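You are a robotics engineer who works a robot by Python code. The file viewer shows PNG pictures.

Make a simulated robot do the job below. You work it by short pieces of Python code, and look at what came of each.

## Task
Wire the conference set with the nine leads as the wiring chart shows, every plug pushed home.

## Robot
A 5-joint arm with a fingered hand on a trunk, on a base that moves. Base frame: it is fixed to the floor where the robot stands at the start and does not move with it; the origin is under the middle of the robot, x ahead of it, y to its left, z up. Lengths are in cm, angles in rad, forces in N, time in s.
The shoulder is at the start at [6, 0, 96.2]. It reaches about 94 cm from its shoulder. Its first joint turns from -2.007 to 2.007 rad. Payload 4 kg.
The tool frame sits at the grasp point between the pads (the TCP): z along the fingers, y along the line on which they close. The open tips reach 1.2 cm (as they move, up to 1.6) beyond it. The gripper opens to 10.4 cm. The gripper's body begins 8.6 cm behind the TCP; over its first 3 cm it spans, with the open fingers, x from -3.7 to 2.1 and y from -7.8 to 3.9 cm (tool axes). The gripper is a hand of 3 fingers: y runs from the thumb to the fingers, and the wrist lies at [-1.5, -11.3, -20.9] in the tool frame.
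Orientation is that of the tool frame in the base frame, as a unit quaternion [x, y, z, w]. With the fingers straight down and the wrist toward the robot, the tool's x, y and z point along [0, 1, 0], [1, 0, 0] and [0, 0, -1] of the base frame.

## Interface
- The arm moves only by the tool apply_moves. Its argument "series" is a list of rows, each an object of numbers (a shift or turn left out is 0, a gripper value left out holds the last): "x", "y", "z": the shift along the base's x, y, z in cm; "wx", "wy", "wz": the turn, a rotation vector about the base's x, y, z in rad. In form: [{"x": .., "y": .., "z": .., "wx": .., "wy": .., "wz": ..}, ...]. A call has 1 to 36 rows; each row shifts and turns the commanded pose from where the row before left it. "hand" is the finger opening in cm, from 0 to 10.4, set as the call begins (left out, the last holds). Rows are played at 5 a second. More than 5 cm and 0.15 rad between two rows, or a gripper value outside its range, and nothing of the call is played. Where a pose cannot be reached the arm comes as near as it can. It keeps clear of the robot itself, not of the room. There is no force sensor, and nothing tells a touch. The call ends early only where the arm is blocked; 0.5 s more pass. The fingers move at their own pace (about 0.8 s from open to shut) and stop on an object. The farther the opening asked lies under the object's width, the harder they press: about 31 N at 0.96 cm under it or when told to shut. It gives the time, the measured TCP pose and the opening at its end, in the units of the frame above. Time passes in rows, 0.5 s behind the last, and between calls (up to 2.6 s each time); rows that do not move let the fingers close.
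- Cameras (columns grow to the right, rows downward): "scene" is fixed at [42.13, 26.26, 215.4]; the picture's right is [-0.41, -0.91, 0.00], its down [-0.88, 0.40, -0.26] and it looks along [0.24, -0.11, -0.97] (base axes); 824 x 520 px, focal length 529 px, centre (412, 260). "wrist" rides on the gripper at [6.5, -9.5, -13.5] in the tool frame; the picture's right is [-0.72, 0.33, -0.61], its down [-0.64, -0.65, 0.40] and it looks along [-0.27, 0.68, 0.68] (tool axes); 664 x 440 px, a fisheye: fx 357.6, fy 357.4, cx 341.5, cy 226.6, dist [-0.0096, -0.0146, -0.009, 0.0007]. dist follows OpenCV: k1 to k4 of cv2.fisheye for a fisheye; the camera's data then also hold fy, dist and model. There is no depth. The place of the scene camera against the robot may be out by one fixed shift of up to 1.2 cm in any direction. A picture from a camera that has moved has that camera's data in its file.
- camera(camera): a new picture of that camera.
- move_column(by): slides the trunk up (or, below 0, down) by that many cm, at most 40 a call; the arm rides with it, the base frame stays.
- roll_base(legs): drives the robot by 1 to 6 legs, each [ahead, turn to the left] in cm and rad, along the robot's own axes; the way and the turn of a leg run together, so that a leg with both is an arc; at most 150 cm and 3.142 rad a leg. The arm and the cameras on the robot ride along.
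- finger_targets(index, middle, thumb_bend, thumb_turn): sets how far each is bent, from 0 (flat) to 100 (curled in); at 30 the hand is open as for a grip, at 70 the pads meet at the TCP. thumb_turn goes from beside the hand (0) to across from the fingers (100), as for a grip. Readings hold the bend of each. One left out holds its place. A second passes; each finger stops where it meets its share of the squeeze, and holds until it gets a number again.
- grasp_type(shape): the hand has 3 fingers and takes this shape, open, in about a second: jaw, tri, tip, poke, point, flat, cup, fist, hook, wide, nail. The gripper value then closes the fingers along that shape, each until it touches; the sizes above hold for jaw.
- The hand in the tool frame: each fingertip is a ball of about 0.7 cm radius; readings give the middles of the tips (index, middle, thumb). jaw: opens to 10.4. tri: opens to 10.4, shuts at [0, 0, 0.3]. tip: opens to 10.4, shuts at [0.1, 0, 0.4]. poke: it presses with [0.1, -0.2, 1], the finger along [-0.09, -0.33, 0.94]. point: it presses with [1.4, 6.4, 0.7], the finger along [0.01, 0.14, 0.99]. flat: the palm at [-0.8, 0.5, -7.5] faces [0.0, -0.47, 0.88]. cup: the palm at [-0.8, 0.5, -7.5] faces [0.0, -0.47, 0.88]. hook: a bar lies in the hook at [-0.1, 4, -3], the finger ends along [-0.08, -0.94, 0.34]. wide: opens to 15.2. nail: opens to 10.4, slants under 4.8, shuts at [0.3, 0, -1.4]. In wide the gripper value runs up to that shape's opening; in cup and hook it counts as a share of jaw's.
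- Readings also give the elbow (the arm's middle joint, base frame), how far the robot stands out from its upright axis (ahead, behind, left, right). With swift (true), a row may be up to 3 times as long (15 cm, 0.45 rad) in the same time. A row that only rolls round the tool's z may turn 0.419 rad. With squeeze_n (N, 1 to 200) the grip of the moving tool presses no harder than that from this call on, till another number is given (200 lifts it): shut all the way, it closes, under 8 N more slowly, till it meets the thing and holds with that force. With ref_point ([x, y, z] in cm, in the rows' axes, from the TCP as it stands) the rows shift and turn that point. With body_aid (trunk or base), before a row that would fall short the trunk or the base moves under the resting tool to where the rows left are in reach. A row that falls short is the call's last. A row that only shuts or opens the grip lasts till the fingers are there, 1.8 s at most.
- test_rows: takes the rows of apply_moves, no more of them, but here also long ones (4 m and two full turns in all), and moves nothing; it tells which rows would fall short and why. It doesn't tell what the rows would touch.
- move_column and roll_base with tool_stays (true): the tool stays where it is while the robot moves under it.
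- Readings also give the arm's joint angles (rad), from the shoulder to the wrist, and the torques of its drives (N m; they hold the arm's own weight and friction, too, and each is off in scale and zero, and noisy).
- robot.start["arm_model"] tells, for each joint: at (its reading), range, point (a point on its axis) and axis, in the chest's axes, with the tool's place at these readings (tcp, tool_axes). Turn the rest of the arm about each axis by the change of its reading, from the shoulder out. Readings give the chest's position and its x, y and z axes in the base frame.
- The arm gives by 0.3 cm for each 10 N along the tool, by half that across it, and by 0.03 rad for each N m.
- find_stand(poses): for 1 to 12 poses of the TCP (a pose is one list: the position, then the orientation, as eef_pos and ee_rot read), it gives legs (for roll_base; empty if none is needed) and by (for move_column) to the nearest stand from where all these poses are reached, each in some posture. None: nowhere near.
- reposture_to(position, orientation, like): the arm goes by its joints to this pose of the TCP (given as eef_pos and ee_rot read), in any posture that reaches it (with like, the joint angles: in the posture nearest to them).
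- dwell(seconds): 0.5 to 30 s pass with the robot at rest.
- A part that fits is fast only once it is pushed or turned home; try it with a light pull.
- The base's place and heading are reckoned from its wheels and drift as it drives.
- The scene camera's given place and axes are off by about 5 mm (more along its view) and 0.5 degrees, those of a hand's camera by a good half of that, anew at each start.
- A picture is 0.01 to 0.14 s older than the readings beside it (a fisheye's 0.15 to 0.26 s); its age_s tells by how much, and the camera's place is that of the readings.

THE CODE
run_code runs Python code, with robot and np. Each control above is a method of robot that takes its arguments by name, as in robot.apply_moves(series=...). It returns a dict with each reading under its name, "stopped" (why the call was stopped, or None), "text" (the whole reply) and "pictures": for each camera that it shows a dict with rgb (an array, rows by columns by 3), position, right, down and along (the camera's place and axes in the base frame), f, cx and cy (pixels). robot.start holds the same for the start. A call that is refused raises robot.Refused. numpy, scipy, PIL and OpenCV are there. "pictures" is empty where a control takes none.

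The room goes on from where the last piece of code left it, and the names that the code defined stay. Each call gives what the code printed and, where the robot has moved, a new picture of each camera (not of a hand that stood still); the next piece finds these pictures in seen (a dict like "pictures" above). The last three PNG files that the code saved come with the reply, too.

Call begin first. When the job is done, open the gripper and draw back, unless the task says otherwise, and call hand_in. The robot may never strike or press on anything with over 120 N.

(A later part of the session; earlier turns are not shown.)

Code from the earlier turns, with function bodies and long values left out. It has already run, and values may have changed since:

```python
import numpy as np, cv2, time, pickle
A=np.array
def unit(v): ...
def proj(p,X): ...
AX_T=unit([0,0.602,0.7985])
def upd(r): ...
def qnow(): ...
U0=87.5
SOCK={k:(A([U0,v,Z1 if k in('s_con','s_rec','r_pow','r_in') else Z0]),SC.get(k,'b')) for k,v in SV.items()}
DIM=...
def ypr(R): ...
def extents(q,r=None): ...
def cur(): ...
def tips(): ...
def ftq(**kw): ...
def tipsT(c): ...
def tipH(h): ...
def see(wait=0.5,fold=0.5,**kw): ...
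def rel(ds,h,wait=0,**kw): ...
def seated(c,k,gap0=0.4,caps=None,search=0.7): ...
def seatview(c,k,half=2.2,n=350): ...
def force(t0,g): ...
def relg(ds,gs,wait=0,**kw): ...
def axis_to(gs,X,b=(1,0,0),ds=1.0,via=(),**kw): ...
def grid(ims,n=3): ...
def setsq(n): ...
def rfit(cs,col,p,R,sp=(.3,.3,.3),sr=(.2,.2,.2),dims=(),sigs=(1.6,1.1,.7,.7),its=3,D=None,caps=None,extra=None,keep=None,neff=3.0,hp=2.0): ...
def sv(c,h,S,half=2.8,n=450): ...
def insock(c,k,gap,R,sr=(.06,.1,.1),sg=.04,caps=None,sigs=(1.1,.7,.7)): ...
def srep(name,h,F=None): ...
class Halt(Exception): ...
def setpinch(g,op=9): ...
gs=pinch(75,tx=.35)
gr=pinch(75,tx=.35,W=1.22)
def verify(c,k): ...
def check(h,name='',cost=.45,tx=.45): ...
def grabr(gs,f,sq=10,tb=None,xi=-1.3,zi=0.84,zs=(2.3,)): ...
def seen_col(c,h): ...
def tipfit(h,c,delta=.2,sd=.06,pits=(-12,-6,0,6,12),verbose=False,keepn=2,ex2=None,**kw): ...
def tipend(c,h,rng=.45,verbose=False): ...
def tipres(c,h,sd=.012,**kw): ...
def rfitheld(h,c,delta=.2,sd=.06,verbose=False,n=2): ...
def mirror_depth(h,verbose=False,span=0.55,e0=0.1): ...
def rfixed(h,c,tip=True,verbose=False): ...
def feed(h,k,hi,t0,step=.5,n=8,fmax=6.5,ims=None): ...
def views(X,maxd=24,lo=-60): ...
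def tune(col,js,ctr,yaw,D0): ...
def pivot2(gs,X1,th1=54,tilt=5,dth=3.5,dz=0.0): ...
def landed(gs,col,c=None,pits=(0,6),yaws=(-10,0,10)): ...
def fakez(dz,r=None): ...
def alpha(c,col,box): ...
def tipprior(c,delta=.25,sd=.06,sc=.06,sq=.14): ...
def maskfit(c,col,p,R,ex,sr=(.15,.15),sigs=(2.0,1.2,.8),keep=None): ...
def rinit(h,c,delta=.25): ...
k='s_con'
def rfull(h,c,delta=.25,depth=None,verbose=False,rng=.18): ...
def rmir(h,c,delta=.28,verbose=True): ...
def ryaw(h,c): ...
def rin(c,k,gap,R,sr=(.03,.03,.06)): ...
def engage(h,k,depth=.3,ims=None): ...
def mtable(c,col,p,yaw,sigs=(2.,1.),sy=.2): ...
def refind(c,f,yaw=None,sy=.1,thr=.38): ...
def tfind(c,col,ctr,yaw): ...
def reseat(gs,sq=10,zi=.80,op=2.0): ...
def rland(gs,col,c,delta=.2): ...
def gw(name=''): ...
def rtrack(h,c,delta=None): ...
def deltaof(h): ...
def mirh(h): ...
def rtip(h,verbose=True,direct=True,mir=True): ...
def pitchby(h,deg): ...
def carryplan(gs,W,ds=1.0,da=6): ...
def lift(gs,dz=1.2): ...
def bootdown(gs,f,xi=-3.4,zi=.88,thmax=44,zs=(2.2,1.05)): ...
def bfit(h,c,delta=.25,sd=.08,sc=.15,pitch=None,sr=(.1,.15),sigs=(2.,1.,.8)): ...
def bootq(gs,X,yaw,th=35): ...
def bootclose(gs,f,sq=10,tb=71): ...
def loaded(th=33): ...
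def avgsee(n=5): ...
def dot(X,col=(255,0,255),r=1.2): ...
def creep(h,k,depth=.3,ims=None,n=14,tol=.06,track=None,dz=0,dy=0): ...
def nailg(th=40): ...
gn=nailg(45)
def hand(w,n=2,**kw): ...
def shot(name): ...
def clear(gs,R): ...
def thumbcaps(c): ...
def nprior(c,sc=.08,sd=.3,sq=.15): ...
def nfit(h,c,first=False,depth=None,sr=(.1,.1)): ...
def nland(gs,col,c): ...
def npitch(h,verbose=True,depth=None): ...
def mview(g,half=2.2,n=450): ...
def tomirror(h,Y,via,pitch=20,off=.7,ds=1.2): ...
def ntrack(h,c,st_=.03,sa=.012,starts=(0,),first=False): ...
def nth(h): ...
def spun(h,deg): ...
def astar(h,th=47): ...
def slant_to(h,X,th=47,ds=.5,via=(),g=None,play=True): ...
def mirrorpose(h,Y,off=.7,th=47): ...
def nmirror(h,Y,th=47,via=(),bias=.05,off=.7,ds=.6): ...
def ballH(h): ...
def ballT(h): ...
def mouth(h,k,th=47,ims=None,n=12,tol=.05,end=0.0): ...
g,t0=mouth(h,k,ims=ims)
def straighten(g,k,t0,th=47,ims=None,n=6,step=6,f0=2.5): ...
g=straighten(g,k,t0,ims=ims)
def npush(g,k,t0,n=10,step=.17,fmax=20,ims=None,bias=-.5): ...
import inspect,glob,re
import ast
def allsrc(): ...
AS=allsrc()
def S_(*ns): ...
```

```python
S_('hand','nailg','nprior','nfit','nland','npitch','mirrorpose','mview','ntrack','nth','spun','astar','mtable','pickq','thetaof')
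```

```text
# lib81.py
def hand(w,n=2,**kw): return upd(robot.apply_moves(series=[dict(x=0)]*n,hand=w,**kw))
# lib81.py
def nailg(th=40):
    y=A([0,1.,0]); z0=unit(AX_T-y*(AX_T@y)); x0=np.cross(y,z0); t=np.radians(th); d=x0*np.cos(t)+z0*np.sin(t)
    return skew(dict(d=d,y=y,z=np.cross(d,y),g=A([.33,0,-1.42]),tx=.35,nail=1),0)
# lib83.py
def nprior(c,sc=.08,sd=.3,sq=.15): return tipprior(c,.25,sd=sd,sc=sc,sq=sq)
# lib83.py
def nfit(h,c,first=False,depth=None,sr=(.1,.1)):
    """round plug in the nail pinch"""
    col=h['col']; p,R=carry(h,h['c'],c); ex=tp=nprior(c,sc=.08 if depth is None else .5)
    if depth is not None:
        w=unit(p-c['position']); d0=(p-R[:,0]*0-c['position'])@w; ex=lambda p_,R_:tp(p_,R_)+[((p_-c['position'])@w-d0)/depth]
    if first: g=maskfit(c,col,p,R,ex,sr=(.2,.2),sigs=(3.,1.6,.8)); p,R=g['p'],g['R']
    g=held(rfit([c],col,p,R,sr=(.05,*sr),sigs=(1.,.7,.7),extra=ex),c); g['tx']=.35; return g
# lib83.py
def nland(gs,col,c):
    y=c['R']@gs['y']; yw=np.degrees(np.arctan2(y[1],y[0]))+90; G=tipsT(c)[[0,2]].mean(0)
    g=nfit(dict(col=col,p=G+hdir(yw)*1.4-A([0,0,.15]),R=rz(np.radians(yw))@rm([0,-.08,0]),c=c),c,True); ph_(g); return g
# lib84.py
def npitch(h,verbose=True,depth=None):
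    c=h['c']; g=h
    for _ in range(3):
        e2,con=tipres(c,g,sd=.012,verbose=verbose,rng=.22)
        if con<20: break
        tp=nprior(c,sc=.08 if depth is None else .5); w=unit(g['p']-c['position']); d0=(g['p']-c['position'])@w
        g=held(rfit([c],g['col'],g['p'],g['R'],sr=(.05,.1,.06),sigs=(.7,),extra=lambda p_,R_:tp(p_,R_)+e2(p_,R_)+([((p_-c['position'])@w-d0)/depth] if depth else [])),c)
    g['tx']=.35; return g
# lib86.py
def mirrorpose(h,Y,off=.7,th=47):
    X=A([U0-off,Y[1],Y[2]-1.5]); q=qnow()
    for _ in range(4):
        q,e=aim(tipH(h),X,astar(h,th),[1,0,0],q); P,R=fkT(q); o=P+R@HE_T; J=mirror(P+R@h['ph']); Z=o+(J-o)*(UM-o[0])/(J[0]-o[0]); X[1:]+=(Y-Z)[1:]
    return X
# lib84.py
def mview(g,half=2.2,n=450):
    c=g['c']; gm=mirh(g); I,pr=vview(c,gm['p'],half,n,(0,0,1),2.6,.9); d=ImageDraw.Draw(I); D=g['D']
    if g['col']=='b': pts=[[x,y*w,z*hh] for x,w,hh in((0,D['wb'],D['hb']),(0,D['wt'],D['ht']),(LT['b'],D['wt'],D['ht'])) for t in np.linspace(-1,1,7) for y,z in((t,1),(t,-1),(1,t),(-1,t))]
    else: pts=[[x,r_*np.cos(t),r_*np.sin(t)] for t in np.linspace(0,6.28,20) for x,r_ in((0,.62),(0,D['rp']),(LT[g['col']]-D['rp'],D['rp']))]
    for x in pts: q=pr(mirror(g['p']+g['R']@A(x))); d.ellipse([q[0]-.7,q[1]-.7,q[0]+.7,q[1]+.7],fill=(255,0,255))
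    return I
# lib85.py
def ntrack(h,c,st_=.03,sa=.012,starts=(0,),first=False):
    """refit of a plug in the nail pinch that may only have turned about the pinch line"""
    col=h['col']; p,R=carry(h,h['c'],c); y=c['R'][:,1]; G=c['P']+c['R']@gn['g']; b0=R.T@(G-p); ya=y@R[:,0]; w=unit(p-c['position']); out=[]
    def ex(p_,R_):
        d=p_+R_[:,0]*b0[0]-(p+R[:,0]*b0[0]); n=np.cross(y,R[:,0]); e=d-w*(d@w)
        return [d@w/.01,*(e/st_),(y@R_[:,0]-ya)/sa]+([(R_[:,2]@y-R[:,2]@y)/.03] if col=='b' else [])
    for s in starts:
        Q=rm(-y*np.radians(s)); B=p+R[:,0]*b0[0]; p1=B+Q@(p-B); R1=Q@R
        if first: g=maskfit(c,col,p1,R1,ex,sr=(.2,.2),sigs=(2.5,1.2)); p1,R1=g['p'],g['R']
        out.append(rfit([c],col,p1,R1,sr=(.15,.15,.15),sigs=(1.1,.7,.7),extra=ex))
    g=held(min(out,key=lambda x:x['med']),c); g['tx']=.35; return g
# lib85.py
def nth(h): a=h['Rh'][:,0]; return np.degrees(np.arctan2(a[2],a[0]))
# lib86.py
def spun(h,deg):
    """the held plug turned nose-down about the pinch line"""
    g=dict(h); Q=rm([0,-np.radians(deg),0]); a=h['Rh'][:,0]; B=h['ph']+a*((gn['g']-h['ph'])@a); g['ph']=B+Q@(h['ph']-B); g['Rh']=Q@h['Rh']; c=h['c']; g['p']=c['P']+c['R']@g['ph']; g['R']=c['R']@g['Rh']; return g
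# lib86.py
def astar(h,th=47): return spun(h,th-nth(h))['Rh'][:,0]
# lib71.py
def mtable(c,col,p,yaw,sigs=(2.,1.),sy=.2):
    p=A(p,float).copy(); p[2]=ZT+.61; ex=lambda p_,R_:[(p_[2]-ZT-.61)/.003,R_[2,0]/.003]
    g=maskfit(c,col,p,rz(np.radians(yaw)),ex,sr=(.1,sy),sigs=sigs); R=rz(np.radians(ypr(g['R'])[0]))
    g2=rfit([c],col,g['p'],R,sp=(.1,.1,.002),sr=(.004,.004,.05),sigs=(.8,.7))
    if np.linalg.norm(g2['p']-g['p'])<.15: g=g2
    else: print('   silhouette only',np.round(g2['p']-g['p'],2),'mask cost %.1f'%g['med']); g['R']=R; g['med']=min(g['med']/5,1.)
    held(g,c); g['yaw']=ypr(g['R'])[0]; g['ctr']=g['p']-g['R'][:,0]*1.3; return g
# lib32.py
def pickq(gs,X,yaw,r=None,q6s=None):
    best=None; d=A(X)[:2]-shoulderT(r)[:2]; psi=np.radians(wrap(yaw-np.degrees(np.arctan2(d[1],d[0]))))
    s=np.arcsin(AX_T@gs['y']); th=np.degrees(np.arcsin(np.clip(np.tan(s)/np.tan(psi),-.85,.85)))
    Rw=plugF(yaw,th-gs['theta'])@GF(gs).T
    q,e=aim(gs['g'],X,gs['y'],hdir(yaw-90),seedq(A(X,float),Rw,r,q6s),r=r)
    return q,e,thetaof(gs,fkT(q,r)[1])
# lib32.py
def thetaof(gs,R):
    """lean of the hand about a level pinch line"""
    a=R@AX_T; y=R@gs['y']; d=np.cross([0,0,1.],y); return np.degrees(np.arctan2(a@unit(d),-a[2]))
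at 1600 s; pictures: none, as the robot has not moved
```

```python
S_('pinch','setpinch','over','grab','grab2','grabr','up','descend','closeb','down3','close3','best','mirrored','fixed','plug_to','plugq','plugres','creep','crossing')
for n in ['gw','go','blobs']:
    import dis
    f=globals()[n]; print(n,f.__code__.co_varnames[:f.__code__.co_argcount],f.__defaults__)
```

```text
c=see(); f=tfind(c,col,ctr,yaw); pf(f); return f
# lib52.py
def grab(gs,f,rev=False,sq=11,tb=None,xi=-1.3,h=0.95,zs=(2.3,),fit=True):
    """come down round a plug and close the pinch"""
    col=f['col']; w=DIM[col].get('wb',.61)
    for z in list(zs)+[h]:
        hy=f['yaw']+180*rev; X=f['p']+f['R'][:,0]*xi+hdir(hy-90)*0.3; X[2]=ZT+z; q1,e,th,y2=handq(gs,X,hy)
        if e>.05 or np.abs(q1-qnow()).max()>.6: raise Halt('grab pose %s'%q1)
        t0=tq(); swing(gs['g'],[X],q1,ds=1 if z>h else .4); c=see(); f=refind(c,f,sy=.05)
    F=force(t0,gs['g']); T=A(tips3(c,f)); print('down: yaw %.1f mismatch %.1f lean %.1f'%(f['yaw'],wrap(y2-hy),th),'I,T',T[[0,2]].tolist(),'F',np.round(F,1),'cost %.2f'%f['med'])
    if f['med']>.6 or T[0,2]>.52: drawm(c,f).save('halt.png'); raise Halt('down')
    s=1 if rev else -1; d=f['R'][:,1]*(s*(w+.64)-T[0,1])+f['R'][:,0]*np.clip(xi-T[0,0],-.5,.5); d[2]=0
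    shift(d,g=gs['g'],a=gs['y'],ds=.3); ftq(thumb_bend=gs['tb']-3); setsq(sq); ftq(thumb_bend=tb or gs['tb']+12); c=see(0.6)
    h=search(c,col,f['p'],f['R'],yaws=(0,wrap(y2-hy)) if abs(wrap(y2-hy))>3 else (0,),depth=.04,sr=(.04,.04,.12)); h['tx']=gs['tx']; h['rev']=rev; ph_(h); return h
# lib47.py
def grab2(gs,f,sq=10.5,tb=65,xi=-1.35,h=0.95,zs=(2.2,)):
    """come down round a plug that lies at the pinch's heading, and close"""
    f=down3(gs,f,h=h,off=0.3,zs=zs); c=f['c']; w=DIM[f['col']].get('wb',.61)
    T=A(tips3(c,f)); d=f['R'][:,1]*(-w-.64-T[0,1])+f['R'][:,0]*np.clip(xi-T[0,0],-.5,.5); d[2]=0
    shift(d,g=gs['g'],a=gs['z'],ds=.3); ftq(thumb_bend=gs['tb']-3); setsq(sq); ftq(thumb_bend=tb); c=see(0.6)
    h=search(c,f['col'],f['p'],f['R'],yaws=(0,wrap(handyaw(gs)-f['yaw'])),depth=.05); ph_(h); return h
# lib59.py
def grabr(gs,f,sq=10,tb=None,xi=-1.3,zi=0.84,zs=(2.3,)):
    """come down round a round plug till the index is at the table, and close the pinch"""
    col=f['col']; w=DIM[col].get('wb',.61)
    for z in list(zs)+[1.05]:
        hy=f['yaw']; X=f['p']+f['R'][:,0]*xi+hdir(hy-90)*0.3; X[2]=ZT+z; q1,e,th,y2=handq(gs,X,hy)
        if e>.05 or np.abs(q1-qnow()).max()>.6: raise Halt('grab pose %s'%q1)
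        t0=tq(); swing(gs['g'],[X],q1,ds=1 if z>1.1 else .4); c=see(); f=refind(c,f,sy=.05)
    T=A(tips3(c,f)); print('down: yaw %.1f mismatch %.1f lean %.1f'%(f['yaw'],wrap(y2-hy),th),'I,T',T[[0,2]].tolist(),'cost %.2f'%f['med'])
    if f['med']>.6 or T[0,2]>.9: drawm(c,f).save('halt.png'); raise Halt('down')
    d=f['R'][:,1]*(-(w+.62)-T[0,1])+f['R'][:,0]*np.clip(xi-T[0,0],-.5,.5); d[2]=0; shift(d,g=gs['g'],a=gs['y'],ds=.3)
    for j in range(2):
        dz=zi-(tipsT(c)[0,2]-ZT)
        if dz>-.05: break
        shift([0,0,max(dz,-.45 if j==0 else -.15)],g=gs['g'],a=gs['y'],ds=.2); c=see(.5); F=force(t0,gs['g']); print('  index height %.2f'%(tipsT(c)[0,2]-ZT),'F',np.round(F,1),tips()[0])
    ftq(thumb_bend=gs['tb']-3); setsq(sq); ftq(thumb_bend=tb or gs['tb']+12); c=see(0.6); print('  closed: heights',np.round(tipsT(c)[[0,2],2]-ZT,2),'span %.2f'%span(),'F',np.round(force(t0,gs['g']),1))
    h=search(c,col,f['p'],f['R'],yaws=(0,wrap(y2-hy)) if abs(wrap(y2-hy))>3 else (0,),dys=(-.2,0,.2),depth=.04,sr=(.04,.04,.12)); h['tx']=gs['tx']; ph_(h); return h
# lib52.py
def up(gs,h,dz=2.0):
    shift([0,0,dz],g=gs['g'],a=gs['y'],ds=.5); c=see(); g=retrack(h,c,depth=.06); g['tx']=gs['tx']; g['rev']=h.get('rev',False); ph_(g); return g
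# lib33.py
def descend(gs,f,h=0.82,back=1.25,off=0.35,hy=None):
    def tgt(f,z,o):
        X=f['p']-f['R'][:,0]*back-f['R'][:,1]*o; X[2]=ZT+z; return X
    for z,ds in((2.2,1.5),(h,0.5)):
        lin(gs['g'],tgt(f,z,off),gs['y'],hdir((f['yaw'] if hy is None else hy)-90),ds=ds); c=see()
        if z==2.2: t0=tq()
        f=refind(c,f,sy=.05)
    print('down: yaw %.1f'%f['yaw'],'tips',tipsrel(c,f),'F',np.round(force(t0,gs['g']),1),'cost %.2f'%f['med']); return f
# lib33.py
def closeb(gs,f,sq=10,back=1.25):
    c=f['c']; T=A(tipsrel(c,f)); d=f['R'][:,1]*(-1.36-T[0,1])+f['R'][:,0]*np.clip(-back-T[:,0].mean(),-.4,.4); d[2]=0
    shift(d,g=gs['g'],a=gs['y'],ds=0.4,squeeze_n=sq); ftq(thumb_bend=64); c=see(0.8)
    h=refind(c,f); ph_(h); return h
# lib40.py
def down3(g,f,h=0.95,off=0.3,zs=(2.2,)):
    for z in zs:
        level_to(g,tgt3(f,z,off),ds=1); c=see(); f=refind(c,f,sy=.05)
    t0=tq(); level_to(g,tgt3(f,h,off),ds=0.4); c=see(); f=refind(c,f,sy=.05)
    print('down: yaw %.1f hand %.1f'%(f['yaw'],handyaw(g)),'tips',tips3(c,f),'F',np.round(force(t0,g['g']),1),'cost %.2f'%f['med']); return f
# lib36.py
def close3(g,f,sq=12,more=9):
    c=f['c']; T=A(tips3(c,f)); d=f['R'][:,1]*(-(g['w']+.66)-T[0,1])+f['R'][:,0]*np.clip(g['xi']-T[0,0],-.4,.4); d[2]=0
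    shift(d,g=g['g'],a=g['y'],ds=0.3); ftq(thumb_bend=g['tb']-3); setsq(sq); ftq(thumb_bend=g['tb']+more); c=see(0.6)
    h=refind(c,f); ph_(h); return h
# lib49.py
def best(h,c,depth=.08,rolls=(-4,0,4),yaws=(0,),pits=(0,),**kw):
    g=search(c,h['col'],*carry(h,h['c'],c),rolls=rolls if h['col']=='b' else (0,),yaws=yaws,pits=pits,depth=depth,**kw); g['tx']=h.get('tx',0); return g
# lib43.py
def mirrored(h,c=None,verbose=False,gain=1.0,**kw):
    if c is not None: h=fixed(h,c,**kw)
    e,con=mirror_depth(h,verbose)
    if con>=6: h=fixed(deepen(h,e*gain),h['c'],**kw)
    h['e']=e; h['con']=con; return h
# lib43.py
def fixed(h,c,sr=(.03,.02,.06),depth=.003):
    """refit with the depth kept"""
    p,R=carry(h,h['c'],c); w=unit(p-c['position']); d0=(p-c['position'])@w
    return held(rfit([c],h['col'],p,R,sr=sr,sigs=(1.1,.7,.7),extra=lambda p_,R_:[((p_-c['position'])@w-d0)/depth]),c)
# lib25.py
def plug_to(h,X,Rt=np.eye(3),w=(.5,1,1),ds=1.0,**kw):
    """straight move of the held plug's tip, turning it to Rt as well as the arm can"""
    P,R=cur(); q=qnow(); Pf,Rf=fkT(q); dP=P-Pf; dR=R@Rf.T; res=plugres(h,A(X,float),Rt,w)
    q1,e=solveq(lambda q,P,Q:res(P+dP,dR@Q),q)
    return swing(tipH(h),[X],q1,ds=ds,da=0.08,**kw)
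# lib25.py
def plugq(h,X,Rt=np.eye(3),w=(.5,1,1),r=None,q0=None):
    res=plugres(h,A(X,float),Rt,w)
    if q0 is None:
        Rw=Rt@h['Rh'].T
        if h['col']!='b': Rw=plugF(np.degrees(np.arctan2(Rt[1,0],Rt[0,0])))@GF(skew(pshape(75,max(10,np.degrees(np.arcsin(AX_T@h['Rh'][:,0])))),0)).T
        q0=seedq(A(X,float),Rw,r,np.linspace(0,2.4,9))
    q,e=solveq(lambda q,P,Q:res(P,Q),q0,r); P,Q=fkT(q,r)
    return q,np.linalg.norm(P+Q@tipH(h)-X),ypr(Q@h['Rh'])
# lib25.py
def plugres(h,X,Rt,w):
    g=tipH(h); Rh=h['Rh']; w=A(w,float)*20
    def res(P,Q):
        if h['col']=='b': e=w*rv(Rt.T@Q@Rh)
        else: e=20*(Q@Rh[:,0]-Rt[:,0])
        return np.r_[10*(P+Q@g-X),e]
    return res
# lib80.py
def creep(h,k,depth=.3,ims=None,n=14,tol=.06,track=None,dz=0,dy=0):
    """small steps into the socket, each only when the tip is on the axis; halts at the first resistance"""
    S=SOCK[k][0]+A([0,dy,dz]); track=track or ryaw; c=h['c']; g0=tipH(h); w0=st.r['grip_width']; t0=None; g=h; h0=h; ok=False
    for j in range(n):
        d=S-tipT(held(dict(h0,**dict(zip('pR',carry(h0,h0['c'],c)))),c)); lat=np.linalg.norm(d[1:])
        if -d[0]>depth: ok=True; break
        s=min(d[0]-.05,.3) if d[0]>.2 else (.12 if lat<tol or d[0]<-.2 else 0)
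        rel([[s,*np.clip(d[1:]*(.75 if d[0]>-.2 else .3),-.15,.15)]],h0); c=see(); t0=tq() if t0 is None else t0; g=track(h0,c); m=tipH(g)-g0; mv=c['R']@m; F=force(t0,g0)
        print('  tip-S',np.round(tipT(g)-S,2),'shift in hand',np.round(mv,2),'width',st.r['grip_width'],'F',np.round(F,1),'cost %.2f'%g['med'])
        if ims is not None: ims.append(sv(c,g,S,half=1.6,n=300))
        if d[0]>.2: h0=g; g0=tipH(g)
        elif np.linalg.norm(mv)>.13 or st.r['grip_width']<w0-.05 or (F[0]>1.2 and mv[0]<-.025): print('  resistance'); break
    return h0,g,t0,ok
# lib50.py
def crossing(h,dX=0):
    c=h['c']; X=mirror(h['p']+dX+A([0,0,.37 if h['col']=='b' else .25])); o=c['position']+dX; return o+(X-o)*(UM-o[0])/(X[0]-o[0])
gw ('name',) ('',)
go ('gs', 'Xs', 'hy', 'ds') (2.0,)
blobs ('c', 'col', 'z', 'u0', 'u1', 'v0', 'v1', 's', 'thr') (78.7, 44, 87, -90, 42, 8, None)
at 1600 s; pictures: none, as the robot has not moved
```

```python
L90='''
def nleave(g,k,t0=None,back=.4):
    """unload, open the nail pinch and draw back along the fingers"""
    rel([[-back/2,0,0]]*2,g); c=see()
    if t0 is not None: print('  unloaded F',np.round(force(t0,tipH(g)),1))
    hand(2.2,4,squeeze_n=200); c=see(); print('  open: tips-S',np.round(tipsT(c)[[0,2]]-SOCK[k][0],2).tolist())
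    a=c['R']@AX_T; d=-a*.5+A([-.5,0,0])+A([0,0,.2])
    relg([d*.6,d,d*1.5,d*2],gn); c=see(); return c
'''
open('lib90.py','w').write(L90); exec(L90)
print(k, np.round(force(t0,tipH(g)),1))
c=nleave(g,k,t0); hi=verify(c,k); print(len(c['rings']))
```

```text
s_con [14.9  0.2 -0.8]
  unloaded F [ 8.2  0.2 -0.6]
  open: tips-S [[-1.38, -1.36, -1.0], [-1.13, 0.86, 1.97]]
home? s_con gap 0.14 ypr [-3.8 -0.5 -0. ] cost 0.23 I,T [[-4.75, -1.51, 1.79], [-4.68, 0.72, 4.76]] 
5
at 1605 s; pictures: scene, wrist, home.png
```

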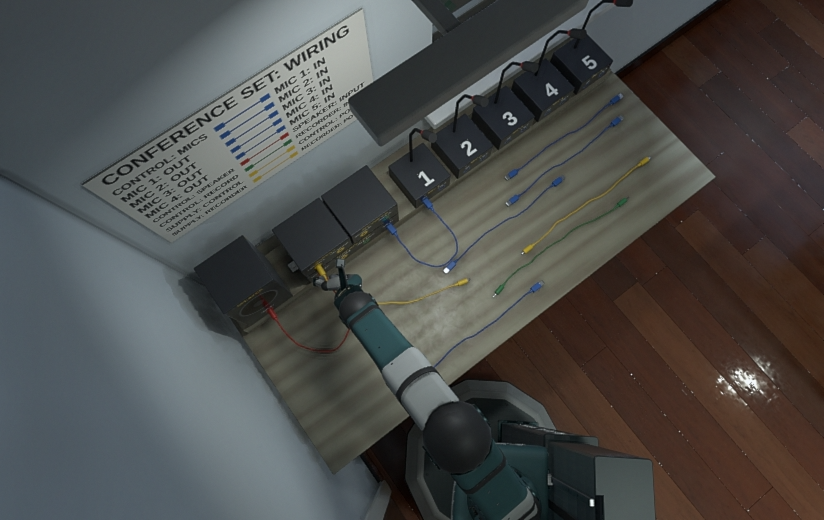

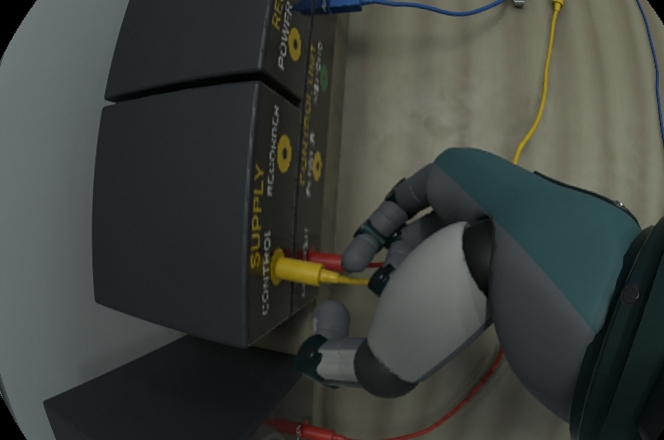

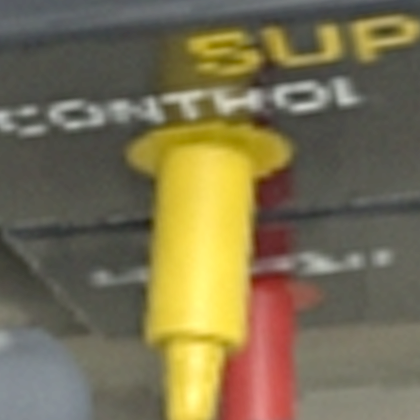

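```python
S_('seated','rfit','seatview')
c1=c; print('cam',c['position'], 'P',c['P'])
relg([[0,-1.5,1.5],[0,-1.5,1.0],[0,-1.5,0]],gn); c2=see(); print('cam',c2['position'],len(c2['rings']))
hi=verify(c2,k); print(seated(c2,k,.05)[:2], seated(c2,'c_spk',.05)[:2])
```

```text
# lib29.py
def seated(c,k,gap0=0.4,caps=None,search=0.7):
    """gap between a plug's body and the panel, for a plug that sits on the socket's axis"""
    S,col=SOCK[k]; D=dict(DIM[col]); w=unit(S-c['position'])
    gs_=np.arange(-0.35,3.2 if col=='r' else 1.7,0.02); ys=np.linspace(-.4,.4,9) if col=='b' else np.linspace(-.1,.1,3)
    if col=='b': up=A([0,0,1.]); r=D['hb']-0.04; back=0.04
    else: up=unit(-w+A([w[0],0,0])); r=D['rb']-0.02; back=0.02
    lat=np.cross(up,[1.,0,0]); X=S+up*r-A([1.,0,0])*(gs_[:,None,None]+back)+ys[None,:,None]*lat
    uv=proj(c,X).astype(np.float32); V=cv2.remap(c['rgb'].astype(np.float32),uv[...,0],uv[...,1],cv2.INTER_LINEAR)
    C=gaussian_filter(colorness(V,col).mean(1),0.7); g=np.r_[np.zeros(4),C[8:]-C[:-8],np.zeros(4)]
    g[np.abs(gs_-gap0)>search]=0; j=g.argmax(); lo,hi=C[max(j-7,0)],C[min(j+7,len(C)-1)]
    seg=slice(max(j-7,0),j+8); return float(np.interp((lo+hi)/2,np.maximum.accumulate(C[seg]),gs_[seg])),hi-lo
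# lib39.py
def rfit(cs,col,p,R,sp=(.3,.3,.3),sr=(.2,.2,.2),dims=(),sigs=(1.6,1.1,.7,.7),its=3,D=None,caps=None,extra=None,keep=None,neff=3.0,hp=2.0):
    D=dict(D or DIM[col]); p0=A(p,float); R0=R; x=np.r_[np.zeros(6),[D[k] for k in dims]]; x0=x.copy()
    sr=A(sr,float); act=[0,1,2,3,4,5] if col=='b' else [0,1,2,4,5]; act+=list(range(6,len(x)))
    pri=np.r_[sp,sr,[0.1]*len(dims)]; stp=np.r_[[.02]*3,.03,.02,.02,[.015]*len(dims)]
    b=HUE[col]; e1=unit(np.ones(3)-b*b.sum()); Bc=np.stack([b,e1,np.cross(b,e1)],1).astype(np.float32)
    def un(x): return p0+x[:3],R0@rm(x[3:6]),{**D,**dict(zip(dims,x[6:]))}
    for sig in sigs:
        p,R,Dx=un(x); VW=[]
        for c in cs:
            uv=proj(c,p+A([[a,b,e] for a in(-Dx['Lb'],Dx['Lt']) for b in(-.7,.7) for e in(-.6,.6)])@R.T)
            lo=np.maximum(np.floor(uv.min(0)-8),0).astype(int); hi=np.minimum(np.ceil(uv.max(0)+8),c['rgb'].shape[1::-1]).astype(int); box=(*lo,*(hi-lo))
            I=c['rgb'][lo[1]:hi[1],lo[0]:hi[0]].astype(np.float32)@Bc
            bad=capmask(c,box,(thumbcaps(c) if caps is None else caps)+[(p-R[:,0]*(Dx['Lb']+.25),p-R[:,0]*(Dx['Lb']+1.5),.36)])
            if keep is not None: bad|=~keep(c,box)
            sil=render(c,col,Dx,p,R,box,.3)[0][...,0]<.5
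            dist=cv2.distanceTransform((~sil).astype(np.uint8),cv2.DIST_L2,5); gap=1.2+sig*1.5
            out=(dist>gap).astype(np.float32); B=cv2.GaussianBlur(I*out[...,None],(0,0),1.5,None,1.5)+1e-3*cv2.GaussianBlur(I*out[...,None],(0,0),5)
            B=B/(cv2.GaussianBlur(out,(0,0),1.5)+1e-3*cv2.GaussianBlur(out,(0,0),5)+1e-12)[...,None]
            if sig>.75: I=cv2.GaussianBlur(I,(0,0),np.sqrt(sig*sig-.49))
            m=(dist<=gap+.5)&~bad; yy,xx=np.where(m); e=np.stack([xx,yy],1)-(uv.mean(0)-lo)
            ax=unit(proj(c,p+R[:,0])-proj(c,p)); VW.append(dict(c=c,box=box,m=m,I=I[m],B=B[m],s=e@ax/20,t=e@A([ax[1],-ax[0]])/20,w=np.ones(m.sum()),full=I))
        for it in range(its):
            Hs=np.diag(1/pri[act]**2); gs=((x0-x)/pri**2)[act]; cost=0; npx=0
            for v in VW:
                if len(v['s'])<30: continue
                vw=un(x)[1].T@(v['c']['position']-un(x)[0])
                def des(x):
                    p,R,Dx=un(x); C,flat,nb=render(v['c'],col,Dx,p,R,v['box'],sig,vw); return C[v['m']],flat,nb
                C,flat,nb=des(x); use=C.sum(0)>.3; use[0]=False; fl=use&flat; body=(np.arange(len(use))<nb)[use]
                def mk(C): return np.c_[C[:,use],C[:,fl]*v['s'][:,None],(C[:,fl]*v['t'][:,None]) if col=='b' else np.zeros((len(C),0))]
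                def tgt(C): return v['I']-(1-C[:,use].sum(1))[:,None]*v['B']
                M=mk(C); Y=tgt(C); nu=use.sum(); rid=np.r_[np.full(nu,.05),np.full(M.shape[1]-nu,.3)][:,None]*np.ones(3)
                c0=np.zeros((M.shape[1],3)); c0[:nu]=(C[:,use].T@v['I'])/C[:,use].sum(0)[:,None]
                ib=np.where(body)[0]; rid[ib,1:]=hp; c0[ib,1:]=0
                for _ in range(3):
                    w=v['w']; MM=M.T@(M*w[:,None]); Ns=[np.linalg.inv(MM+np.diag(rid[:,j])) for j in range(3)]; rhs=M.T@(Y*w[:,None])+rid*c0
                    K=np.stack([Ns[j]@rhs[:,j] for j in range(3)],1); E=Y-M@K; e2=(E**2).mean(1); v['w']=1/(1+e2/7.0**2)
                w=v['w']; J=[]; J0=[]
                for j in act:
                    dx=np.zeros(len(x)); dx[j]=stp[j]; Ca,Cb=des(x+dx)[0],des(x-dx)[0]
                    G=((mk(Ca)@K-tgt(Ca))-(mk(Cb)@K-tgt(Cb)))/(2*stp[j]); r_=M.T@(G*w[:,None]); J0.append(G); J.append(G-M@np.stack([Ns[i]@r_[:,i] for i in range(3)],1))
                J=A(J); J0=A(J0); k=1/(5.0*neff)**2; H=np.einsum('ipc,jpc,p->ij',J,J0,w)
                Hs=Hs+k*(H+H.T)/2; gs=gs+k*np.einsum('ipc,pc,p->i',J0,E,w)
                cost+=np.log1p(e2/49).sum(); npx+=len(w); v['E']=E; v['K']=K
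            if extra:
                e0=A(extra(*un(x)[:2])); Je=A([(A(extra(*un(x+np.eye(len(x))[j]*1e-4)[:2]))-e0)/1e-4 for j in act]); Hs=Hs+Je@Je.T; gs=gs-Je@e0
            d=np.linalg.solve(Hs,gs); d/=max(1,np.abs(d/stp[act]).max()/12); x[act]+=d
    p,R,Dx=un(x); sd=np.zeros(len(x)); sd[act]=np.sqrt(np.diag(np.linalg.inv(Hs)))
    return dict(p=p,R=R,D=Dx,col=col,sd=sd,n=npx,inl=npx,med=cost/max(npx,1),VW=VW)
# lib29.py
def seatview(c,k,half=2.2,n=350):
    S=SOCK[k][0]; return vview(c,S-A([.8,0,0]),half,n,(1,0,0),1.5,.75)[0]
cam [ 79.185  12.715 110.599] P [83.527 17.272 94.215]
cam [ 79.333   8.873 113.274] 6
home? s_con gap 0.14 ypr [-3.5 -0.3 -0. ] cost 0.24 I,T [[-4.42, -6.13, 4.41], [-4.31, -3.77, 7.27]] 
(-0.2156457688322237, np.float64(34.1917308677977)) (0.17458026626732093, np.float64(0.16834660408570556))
at 1607 s; pictures: scene, wrist, home.png
```

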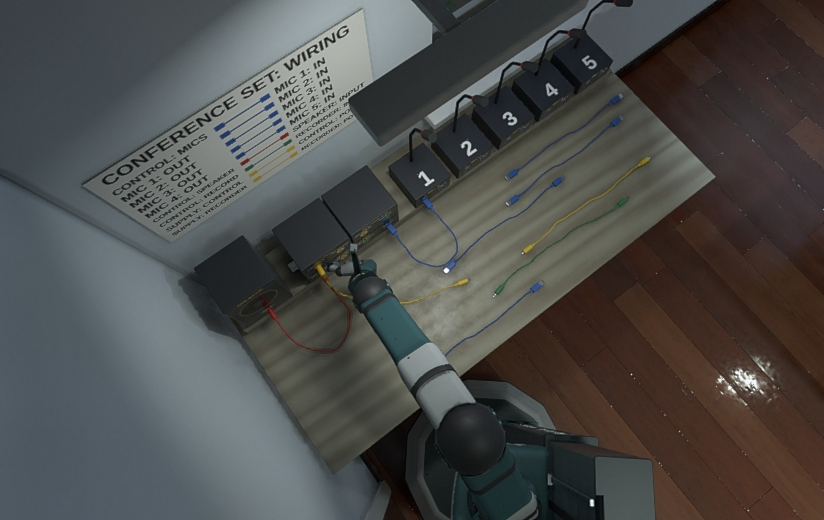

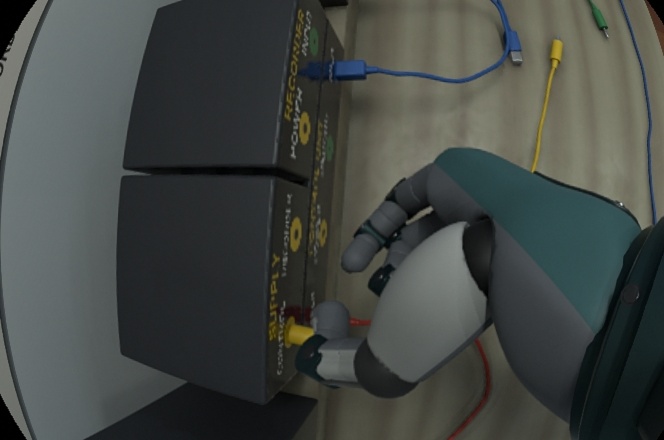

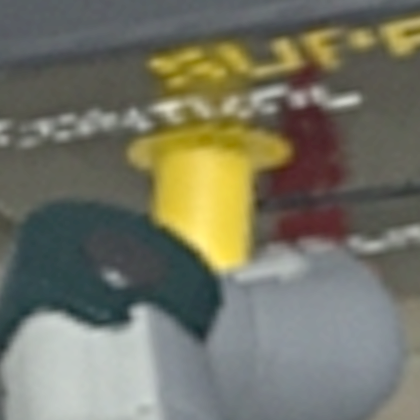

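```python
print(DIM['y'],DIM['r'])
relg([[-1,2,0],[-1,3,0],[0,3,0],[0,3,0]],gn); c3=avgsee(3); print('cam',c3['position'],len(c3['rings']), extents(qnow()))
hi3=verify(c3,k)
def insock2(cs,k,gap=0.05,sr=(.06,.1,.1)):
    S,col=SOCK[k]; D=DIM[col]; p=S-A([gap,0,0]); hw=(D['ht'] if col=='b' else D['rp'])
    def keep(c,box):
        x0,y0,w,h=box; yy,xx=np.mgrid[y0:y0+h,x0:x0+w]; a=proj(c,S+A([-.5,0,hw*.9])); t=proj(c,S+A([-.5,.3,hw*.9]))-a; n=unit(A([t[1],-t[0]]))
        n=n*np.sign((proj(c,S+A([-2,0,0]))-a)@n); return (xx-a[0])*n[0]+(yy-a[1])*n[1]>0
    def ex(p_,R_):
        X=p_+R_[:,0]*(U0-p_[0])/R_[0,0]; return (X-S)[1:]/.03
    h=rfit(cs,col,p,np.eye(3),sr=sr,sigs=(1.1,.7,.7),extra=ex,keep=keep); h['gap']=(U0-h['p'][0])/h['R'][0,0]; print(k,'gap %.3f'%h['gap'],np.round(ypr(h['R']),1),np.round(h['p']-S,2),'cost %.2f'%h['med'],np.round(h['sd'],3)); return h
insock2([c1,c3],k); insock2([c3],k); insock2([c3],'c_spk')
grid([seatview(c3,k,2.4,500),seatview(c3,'c_spk',2.4,500)],2).save('home.png')
```

```text
{'Lb': 2.6, 'rb': 0.62, 'Lt': 0.95, 'rp': 0.275, 'rt': 0.2, 'rr': 0.06} {'Lb': 2.6, 'rb': 0.62, 'Lt': 3.01, 'rp': 0.305, 'rt': 0.2, 'rr': 0.06}
cam [ 77.062  17.996 112.768] 4 (np.float64(93.71583593321259), np.float64(82.94554638720504), np.float64(27.62444045559463))
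home? s_con gap 0.16 ypr [-3.5  0.1  0. ] cost 0.29 I,T [[-7.09, 5.02, 4.33], [-6.96, 7.0, 7.47]] 
s_con gap 0.154 [-3.8 -0.9 -0. ] [-0.15  0.02  0.04] cost 0.27 [0.011 0.005 0.019 0.    0.011 0.004]
s_con gap 0.141 [-3.5  0.4  0. ] [-0.14  0.02  0.  ] cost 0.30 [0.027 0.008 0.027 0.    0.021 0.006]
c_spk gap 0.012 [ 3.4  2.7 -0.1] [-0.01  0.07  0.  ] cost 0.71 [0.036 0.014 0.028 0.    0.037 0.008]
at 1609 s; pictures: scene, wrist, home.png
```

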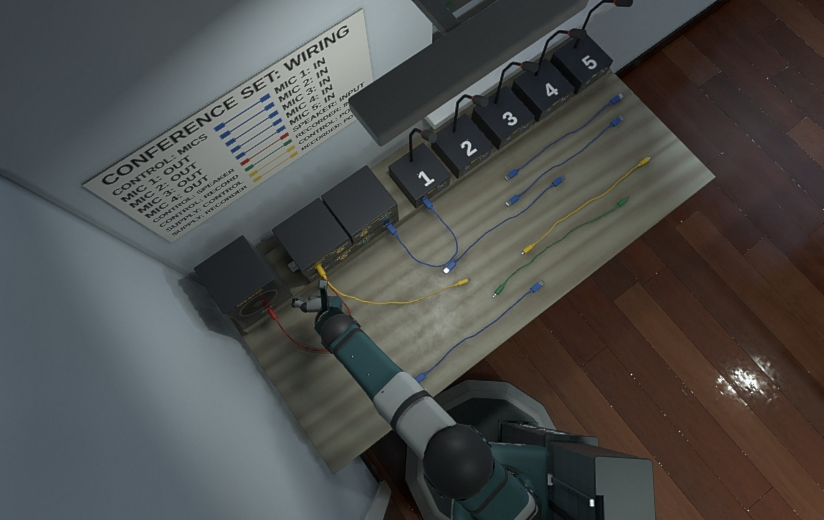

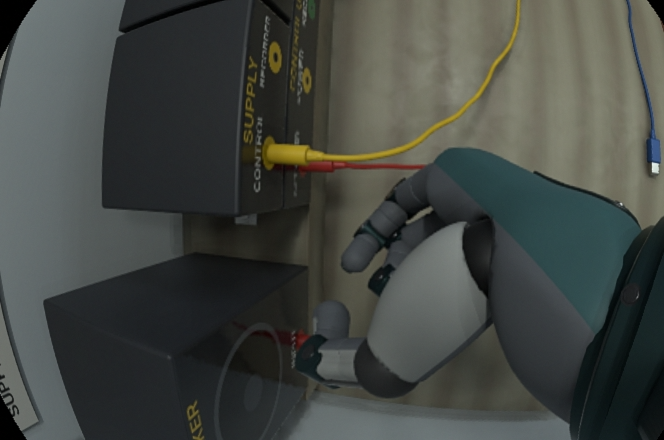

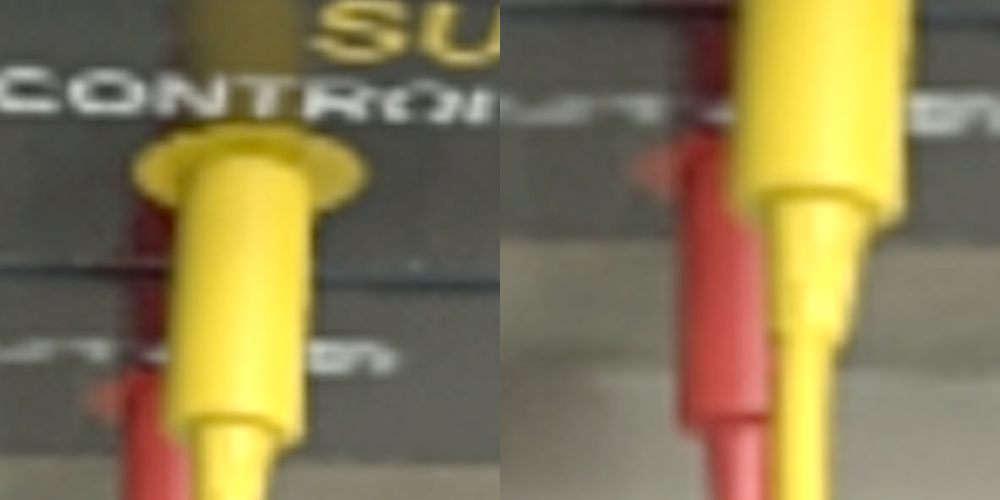

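```python
S_('axis_to','pinch','setpinch','over','pshape','skew','ftq','frame_to','swing','swingplan','tipframe')
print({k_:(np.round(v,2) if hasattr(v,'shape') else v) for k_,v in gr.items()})
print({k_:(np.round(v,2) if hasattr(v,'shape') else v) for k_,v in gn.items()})
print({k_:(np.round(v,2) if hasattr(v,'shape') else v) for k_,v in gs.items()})
```

```text
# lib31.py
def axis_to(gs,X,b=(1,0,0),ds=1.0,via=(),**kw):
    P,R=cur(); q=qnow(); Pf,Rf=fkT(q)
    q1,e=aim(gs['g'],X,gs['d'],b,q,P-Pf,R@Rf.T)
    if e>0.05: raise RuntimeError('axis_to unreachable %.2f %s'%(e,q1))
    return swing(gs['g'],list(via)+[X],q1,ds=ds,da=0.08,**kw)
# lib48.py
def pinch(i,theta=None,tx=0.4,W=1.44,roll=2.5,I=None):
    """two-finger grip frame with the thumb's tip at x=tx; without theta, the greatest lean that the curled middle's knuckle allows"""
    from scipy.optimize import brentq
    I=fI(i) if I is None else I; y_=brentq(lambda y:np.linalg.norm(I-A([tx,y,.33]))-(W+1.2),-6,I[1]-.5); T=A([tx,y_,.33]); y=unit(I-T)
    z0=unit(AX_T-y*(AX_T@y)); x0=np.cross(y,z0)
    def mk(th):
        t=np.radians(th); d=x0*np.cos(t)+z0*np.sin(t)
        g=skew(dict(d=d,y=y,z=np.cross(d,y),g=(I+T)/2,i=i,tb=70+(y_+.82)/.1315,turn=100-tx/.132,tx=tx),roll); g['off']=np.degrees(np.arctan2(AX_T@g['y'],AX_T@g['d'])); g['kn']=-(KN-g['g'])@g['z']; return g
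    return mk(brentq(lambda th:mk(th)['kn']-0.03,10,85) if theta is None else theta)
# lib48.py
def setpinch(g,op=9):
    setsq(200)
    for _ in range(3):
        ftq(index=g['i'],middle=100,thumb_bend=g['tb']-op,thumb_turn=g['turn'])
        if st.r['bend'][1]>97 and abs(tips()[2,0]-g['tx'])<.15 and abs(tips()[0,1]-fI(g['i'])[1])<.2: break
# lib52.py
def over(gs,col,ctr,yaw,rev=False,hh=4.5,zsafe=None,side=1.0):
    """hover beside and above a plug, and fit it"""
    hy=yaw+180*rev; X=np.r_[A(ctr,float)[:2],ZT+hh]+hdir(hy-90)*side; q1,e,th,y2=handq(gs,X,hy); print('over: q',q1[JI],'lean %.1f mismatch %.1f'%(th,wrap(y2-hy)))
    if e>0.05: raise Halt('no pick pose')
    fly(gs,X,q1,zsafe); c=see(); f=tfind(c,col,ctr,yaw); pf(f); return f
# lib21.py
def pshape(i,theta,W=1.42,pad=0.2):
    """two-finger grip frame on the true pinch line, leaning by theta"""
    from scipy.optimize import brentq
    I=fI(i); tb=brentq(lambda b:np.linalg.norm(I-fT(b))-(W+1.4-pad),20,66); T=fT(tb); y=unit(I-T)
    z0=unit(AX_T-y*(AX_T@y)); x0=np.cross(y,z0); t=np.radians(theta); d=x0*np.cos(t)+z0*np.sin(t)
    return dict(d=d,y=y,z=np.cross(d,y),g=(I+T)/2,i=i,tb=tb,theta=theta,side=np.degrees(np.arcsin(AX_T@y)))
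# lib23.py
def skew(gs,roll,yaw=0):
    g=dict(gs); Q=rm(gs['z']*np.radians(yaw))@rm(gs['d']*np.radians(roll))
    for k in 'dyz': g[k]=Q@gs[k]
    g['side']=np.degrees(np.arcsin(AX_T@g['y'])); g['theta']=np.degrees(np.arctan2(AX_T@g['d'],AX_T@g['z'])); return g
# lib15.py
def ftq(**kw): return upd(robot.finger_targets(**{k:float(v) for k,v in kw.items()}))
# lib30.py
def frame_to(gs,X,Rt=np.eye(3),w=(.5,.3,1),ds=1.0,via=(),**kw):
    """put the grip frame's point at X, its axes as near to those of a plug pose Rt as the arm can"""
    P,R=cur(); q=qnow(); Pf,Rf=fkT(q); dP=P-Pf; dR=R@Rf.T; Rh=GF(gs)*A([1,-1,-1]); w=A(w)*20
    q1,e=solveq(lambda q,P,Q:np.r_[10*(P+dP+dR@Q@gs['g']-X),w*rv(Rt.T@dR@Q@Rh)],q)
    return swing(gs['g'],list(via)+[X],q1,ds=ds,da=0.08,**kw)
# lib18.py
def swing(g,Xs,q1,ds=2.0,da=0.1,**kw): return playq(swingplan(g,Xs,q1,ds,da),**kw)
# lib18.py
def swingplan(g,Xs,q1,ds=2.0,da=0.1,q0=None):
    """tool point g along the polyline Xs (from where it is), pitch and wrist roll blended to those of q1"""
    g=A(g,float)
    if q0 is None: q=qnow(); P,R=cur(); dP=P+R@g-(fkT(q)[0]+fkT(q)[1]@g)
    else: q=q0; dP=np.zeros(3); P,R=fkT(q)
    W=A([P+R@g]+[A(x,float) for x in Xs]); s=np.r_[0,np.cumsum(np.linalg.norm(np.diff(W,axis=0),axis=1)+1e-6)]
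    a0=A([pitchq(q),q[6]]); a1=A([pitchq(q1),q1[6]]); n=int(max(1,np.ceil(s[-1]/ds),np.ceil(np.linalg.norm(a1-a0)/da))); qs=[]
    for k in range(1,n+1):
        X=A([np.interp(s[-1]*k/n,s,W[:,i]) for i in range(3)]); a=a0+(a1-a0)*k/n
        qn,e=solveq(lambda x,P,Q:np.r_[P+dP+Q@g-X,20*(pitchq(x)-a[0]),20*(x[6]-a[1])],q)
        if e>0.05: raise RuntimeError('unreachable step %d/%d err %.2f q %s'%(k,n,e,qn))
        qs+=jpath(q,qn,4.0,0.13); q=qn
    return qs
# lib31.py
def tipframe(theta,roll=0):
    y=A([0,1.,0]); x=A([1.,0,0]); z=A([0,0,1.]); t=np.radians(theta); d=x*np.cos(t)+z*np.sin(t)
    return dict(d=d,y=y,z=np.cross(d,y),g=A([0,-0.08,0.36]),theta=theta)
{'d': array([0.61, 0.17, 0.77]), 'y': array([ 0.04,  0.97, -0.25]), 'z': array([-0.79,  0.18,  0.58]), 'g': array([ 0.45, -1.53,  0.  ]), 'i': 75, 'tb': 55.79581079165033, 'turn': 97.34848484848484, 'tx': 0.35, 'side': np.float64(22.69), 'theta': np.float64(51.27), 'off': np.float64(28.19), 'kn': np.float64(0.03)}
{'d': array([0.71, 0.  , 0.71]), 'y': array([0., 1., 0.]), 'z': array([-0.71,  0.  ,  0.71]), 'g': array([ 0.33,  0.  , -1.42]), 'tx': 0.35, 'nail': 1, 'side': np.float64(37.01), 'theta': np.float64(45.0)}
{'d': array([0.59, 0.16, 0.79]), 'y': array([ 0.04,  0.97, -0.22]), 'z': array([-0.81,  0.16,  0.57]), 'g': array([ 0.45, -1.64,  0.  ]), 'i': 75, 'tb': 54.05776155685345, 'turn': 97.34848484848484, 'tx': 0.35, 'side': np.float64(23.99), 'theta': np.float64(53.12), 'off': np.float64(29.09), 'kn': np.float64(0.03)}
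at 1609 s; pictures: none, as the robot has not moved
```

```python
L90+='''
def reflank(gs,k,gap,sag=0.0,hh=3.5):
    """from free air: pinch the boot of a plug that sticks in its socket"""
    S,col=SOCK[k]; L=DIM[col]['Lb']; g=dict(gs); setpinch(gs,7); T=tips(); g['g']=(T[0]+T[2])/2
    X=S-A([gap+L+1.3,0,sag-.1]); P,R=cur(); z=max((P+R@g['g'])[2],X[2]+hh)
    axis_to(g,X+A([-.5,0,hh]),via=[A([X[0]-.5,X[1],z])],ds=1.5); see(); axis_to(g,X+A([0,0,1.5]),ds=1); see(); axis_to(g,X,ds=.6); c=see()
    hi=min([insock(c,k,g0,np.eye(3),sr=(.05,.05,.08)) for g0 in (gap,gap+.2)],key=lambda x:x['med']); srep('free',hi)
    if hi['med']>.6: sv(c,hi,S,half=4).save('halt.png'); raise Halt('plug not in socket?')
    rear=S-A([gap+L,0,sag]); rear[1]-=np.clip(hi['R'][1,0],-.08,.08)*(gap+L)*.5
    y=c['R']@g['y']; y[0]=0; y=unit(y); n=np.cross(y,[1.,0,0]); n*=np.sign(n[2]); I=tipsT(c)[0]; d=rear+A([-1.05,0,0])+n*.18+y*.97-I; relg([d*A([1,.5,.5]),d*A([0,.5,.5])],g)
    ftq(thumb_bend=gs['tb']+3); setsq(10); ftq(thumb_bend=70); T=tips(); g['g']=(T[0]+T[2])/2; print('  boot span %.2f'%np.linalg.norm(T[0]-T[2])); return g
def shove2(g,k,gap,n=8,fmax=20,step=.25):
    S,col=SOCK[k]; L=DIM[col]['Lb']; relg([[.1,0,0]],g); c=see(); t0=tq(); F=np.zeros(3); ims=[seatview(c,k,3.,350)]
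    for j in range(n):
        relg([[step if F[0]<12 else .15,-np.clip((F[1]-.1*F[0])*.012,-.04,.04),np.clip(-F[2]*.03,-.04,.08)]],g); c=see(); F=force(t0,g['g']); T=tipsT(c)[[0,2]]-S
        hi=insock(c,k,gap,np.eye(3),sr=(.03,.03,.06)); gap=hi['gap']
        print('  push gap %.2f'%gap,np.round(ypr(hi['R'])[:2],1),'F',np.round(F,1),'mid',np.round(T.mean(0),2),'span %.2f'%np.linalg.norm(T[0]-T[1]),'rings',len(c['rings']))
        ims.append(seatview(c,k,3.,350))
        if F[0]>fmax or F[2]<-7 or T[:,0].mean()>-(max(gap,0)+L+.1): break
    grid(ims[-4:],4).save('push.png'); return gap,F
'''
open('lib90.py','w').write(L90); exec(L90)
upd(robot.grasp_type(shape='jaw')) if False else None
gb=reflank(gr,k,.15); c=see(); print(np.round(tipsT(c)-SOCK[k][0],2))
```

```text
free gap 0.10 ypr [-3.1  2.1  0.1] cost 0.62 I,T [[-3.83, -1.64, -0.69], [-4.05, 1.08, 1.14]] 
Traceback (most recent call last):
  File "code278", line 25, in <module>
    gb=reflank(gr,k,.15); c=see(); print(np.round(tipsT(c)-SOCK[k][0],2))
Halt: plug not in socket?
at 1617 s; pictures: scene, wrist, halt.png
```

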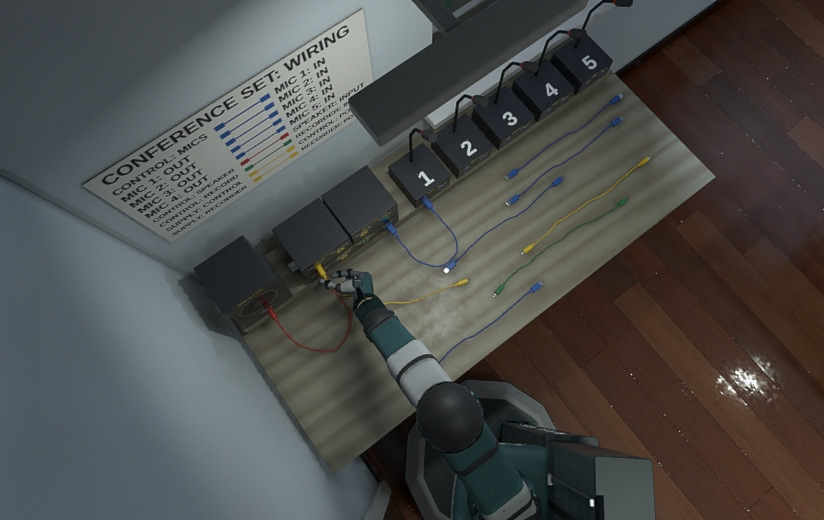

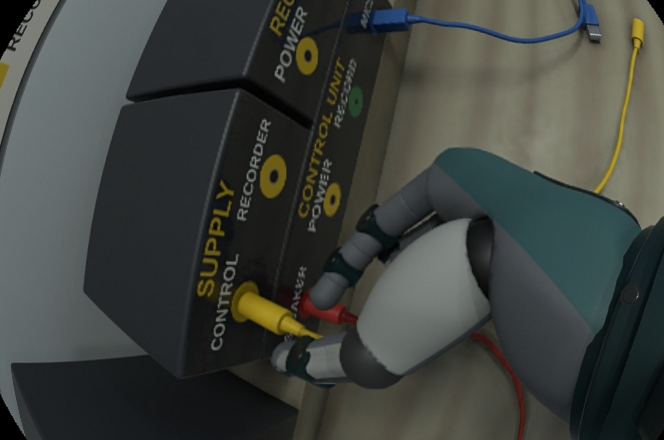

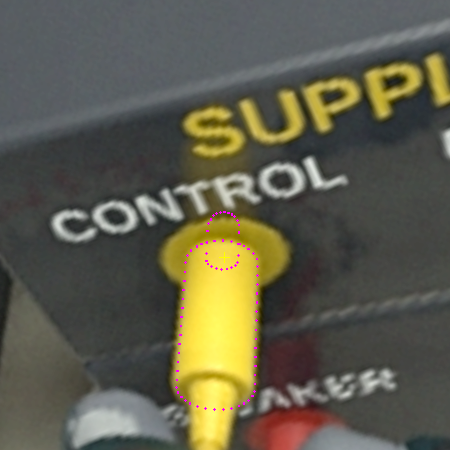

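```python
L90+='''
def bootpinch(gs,k,gap,yaw=0,sag=0.0):
    S,col=SOCK[k]; L=DIM[col]['Lb']; g=dict(gs); T=tips(); g['g']=(T[0]+T[2])/2; c=see()
    rear=S-A([gap+L,0,sag]); rear[1]-=np.clip(np.radians(yaw),-.08,.08)*(gap+L)
    y=c['R']@g['y']; y[0]=0; y=unit(y); n=np.cross(y,[1.,0,0]); n*=np.sign(n[2]); I=tipsT(c)[0]; d=rear+A([-1.05,0,0])+n*.18+y*.97-I; relg([d*A([1,.5,.5]),d*A([0,.5,.5])],g)
    ftq(thumb_bend=gs['tb']+3); setsq(10); ftq(thumb_bend=70); T=tips(); g['g']=(T[0]+T[2])/2; print('  boot span %.2f'%np.linalg.norm(T[0]-T[2])); return g
'''
open('lib90.py','w').write(L90); exec(L90)
gb=bootpinch(gr,k,.15,-3); gap,F=shove2(gb,k,.15,n=7,fmax=19)
```

```text
boot span 1.72
  push gap 0.27 [3.1 3.5] F [ 1.5 -0.6 -0.8] mid [-3.59 -0.19 -0.42] span 1.66 rings 5
  push gap 0.29 [3.6 3.6] F [4.8 0.5 0.9] mid [-3.51 -0.15 -0.4 ] span 1.55 rings 5
  push gap 0.33 [3.  1.9] F [7.2 1.5 0.8] mid [-3.39 -0.1  -0.35] span 1.64 rings 5
  push gap 0.40 [2.6 0.2] F [11.4  2.2  0.6] mid [-3.35 -0.09 -0.39] span 1.70 rings 5
  push gap 0.46 [ 3.3 -1.4] F [14.5  2.3  1.1] mid [-3.32 -0.09 -0.46] span 1.80 rings 5
  push gap 0.51 [ 2.8 -2.8] F [16.1  2.1  1. ] mid [-3.33 -0.07 -0.39] span 1.72 rings 5
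  push gap 0.57 [ 2.5 -4.3] F [17.7  2.5  0.7] mid [-3.3   0.   -0.38] span 1.84 rings 5
at 1629 s; pictures: scene, wrist, push.png
```

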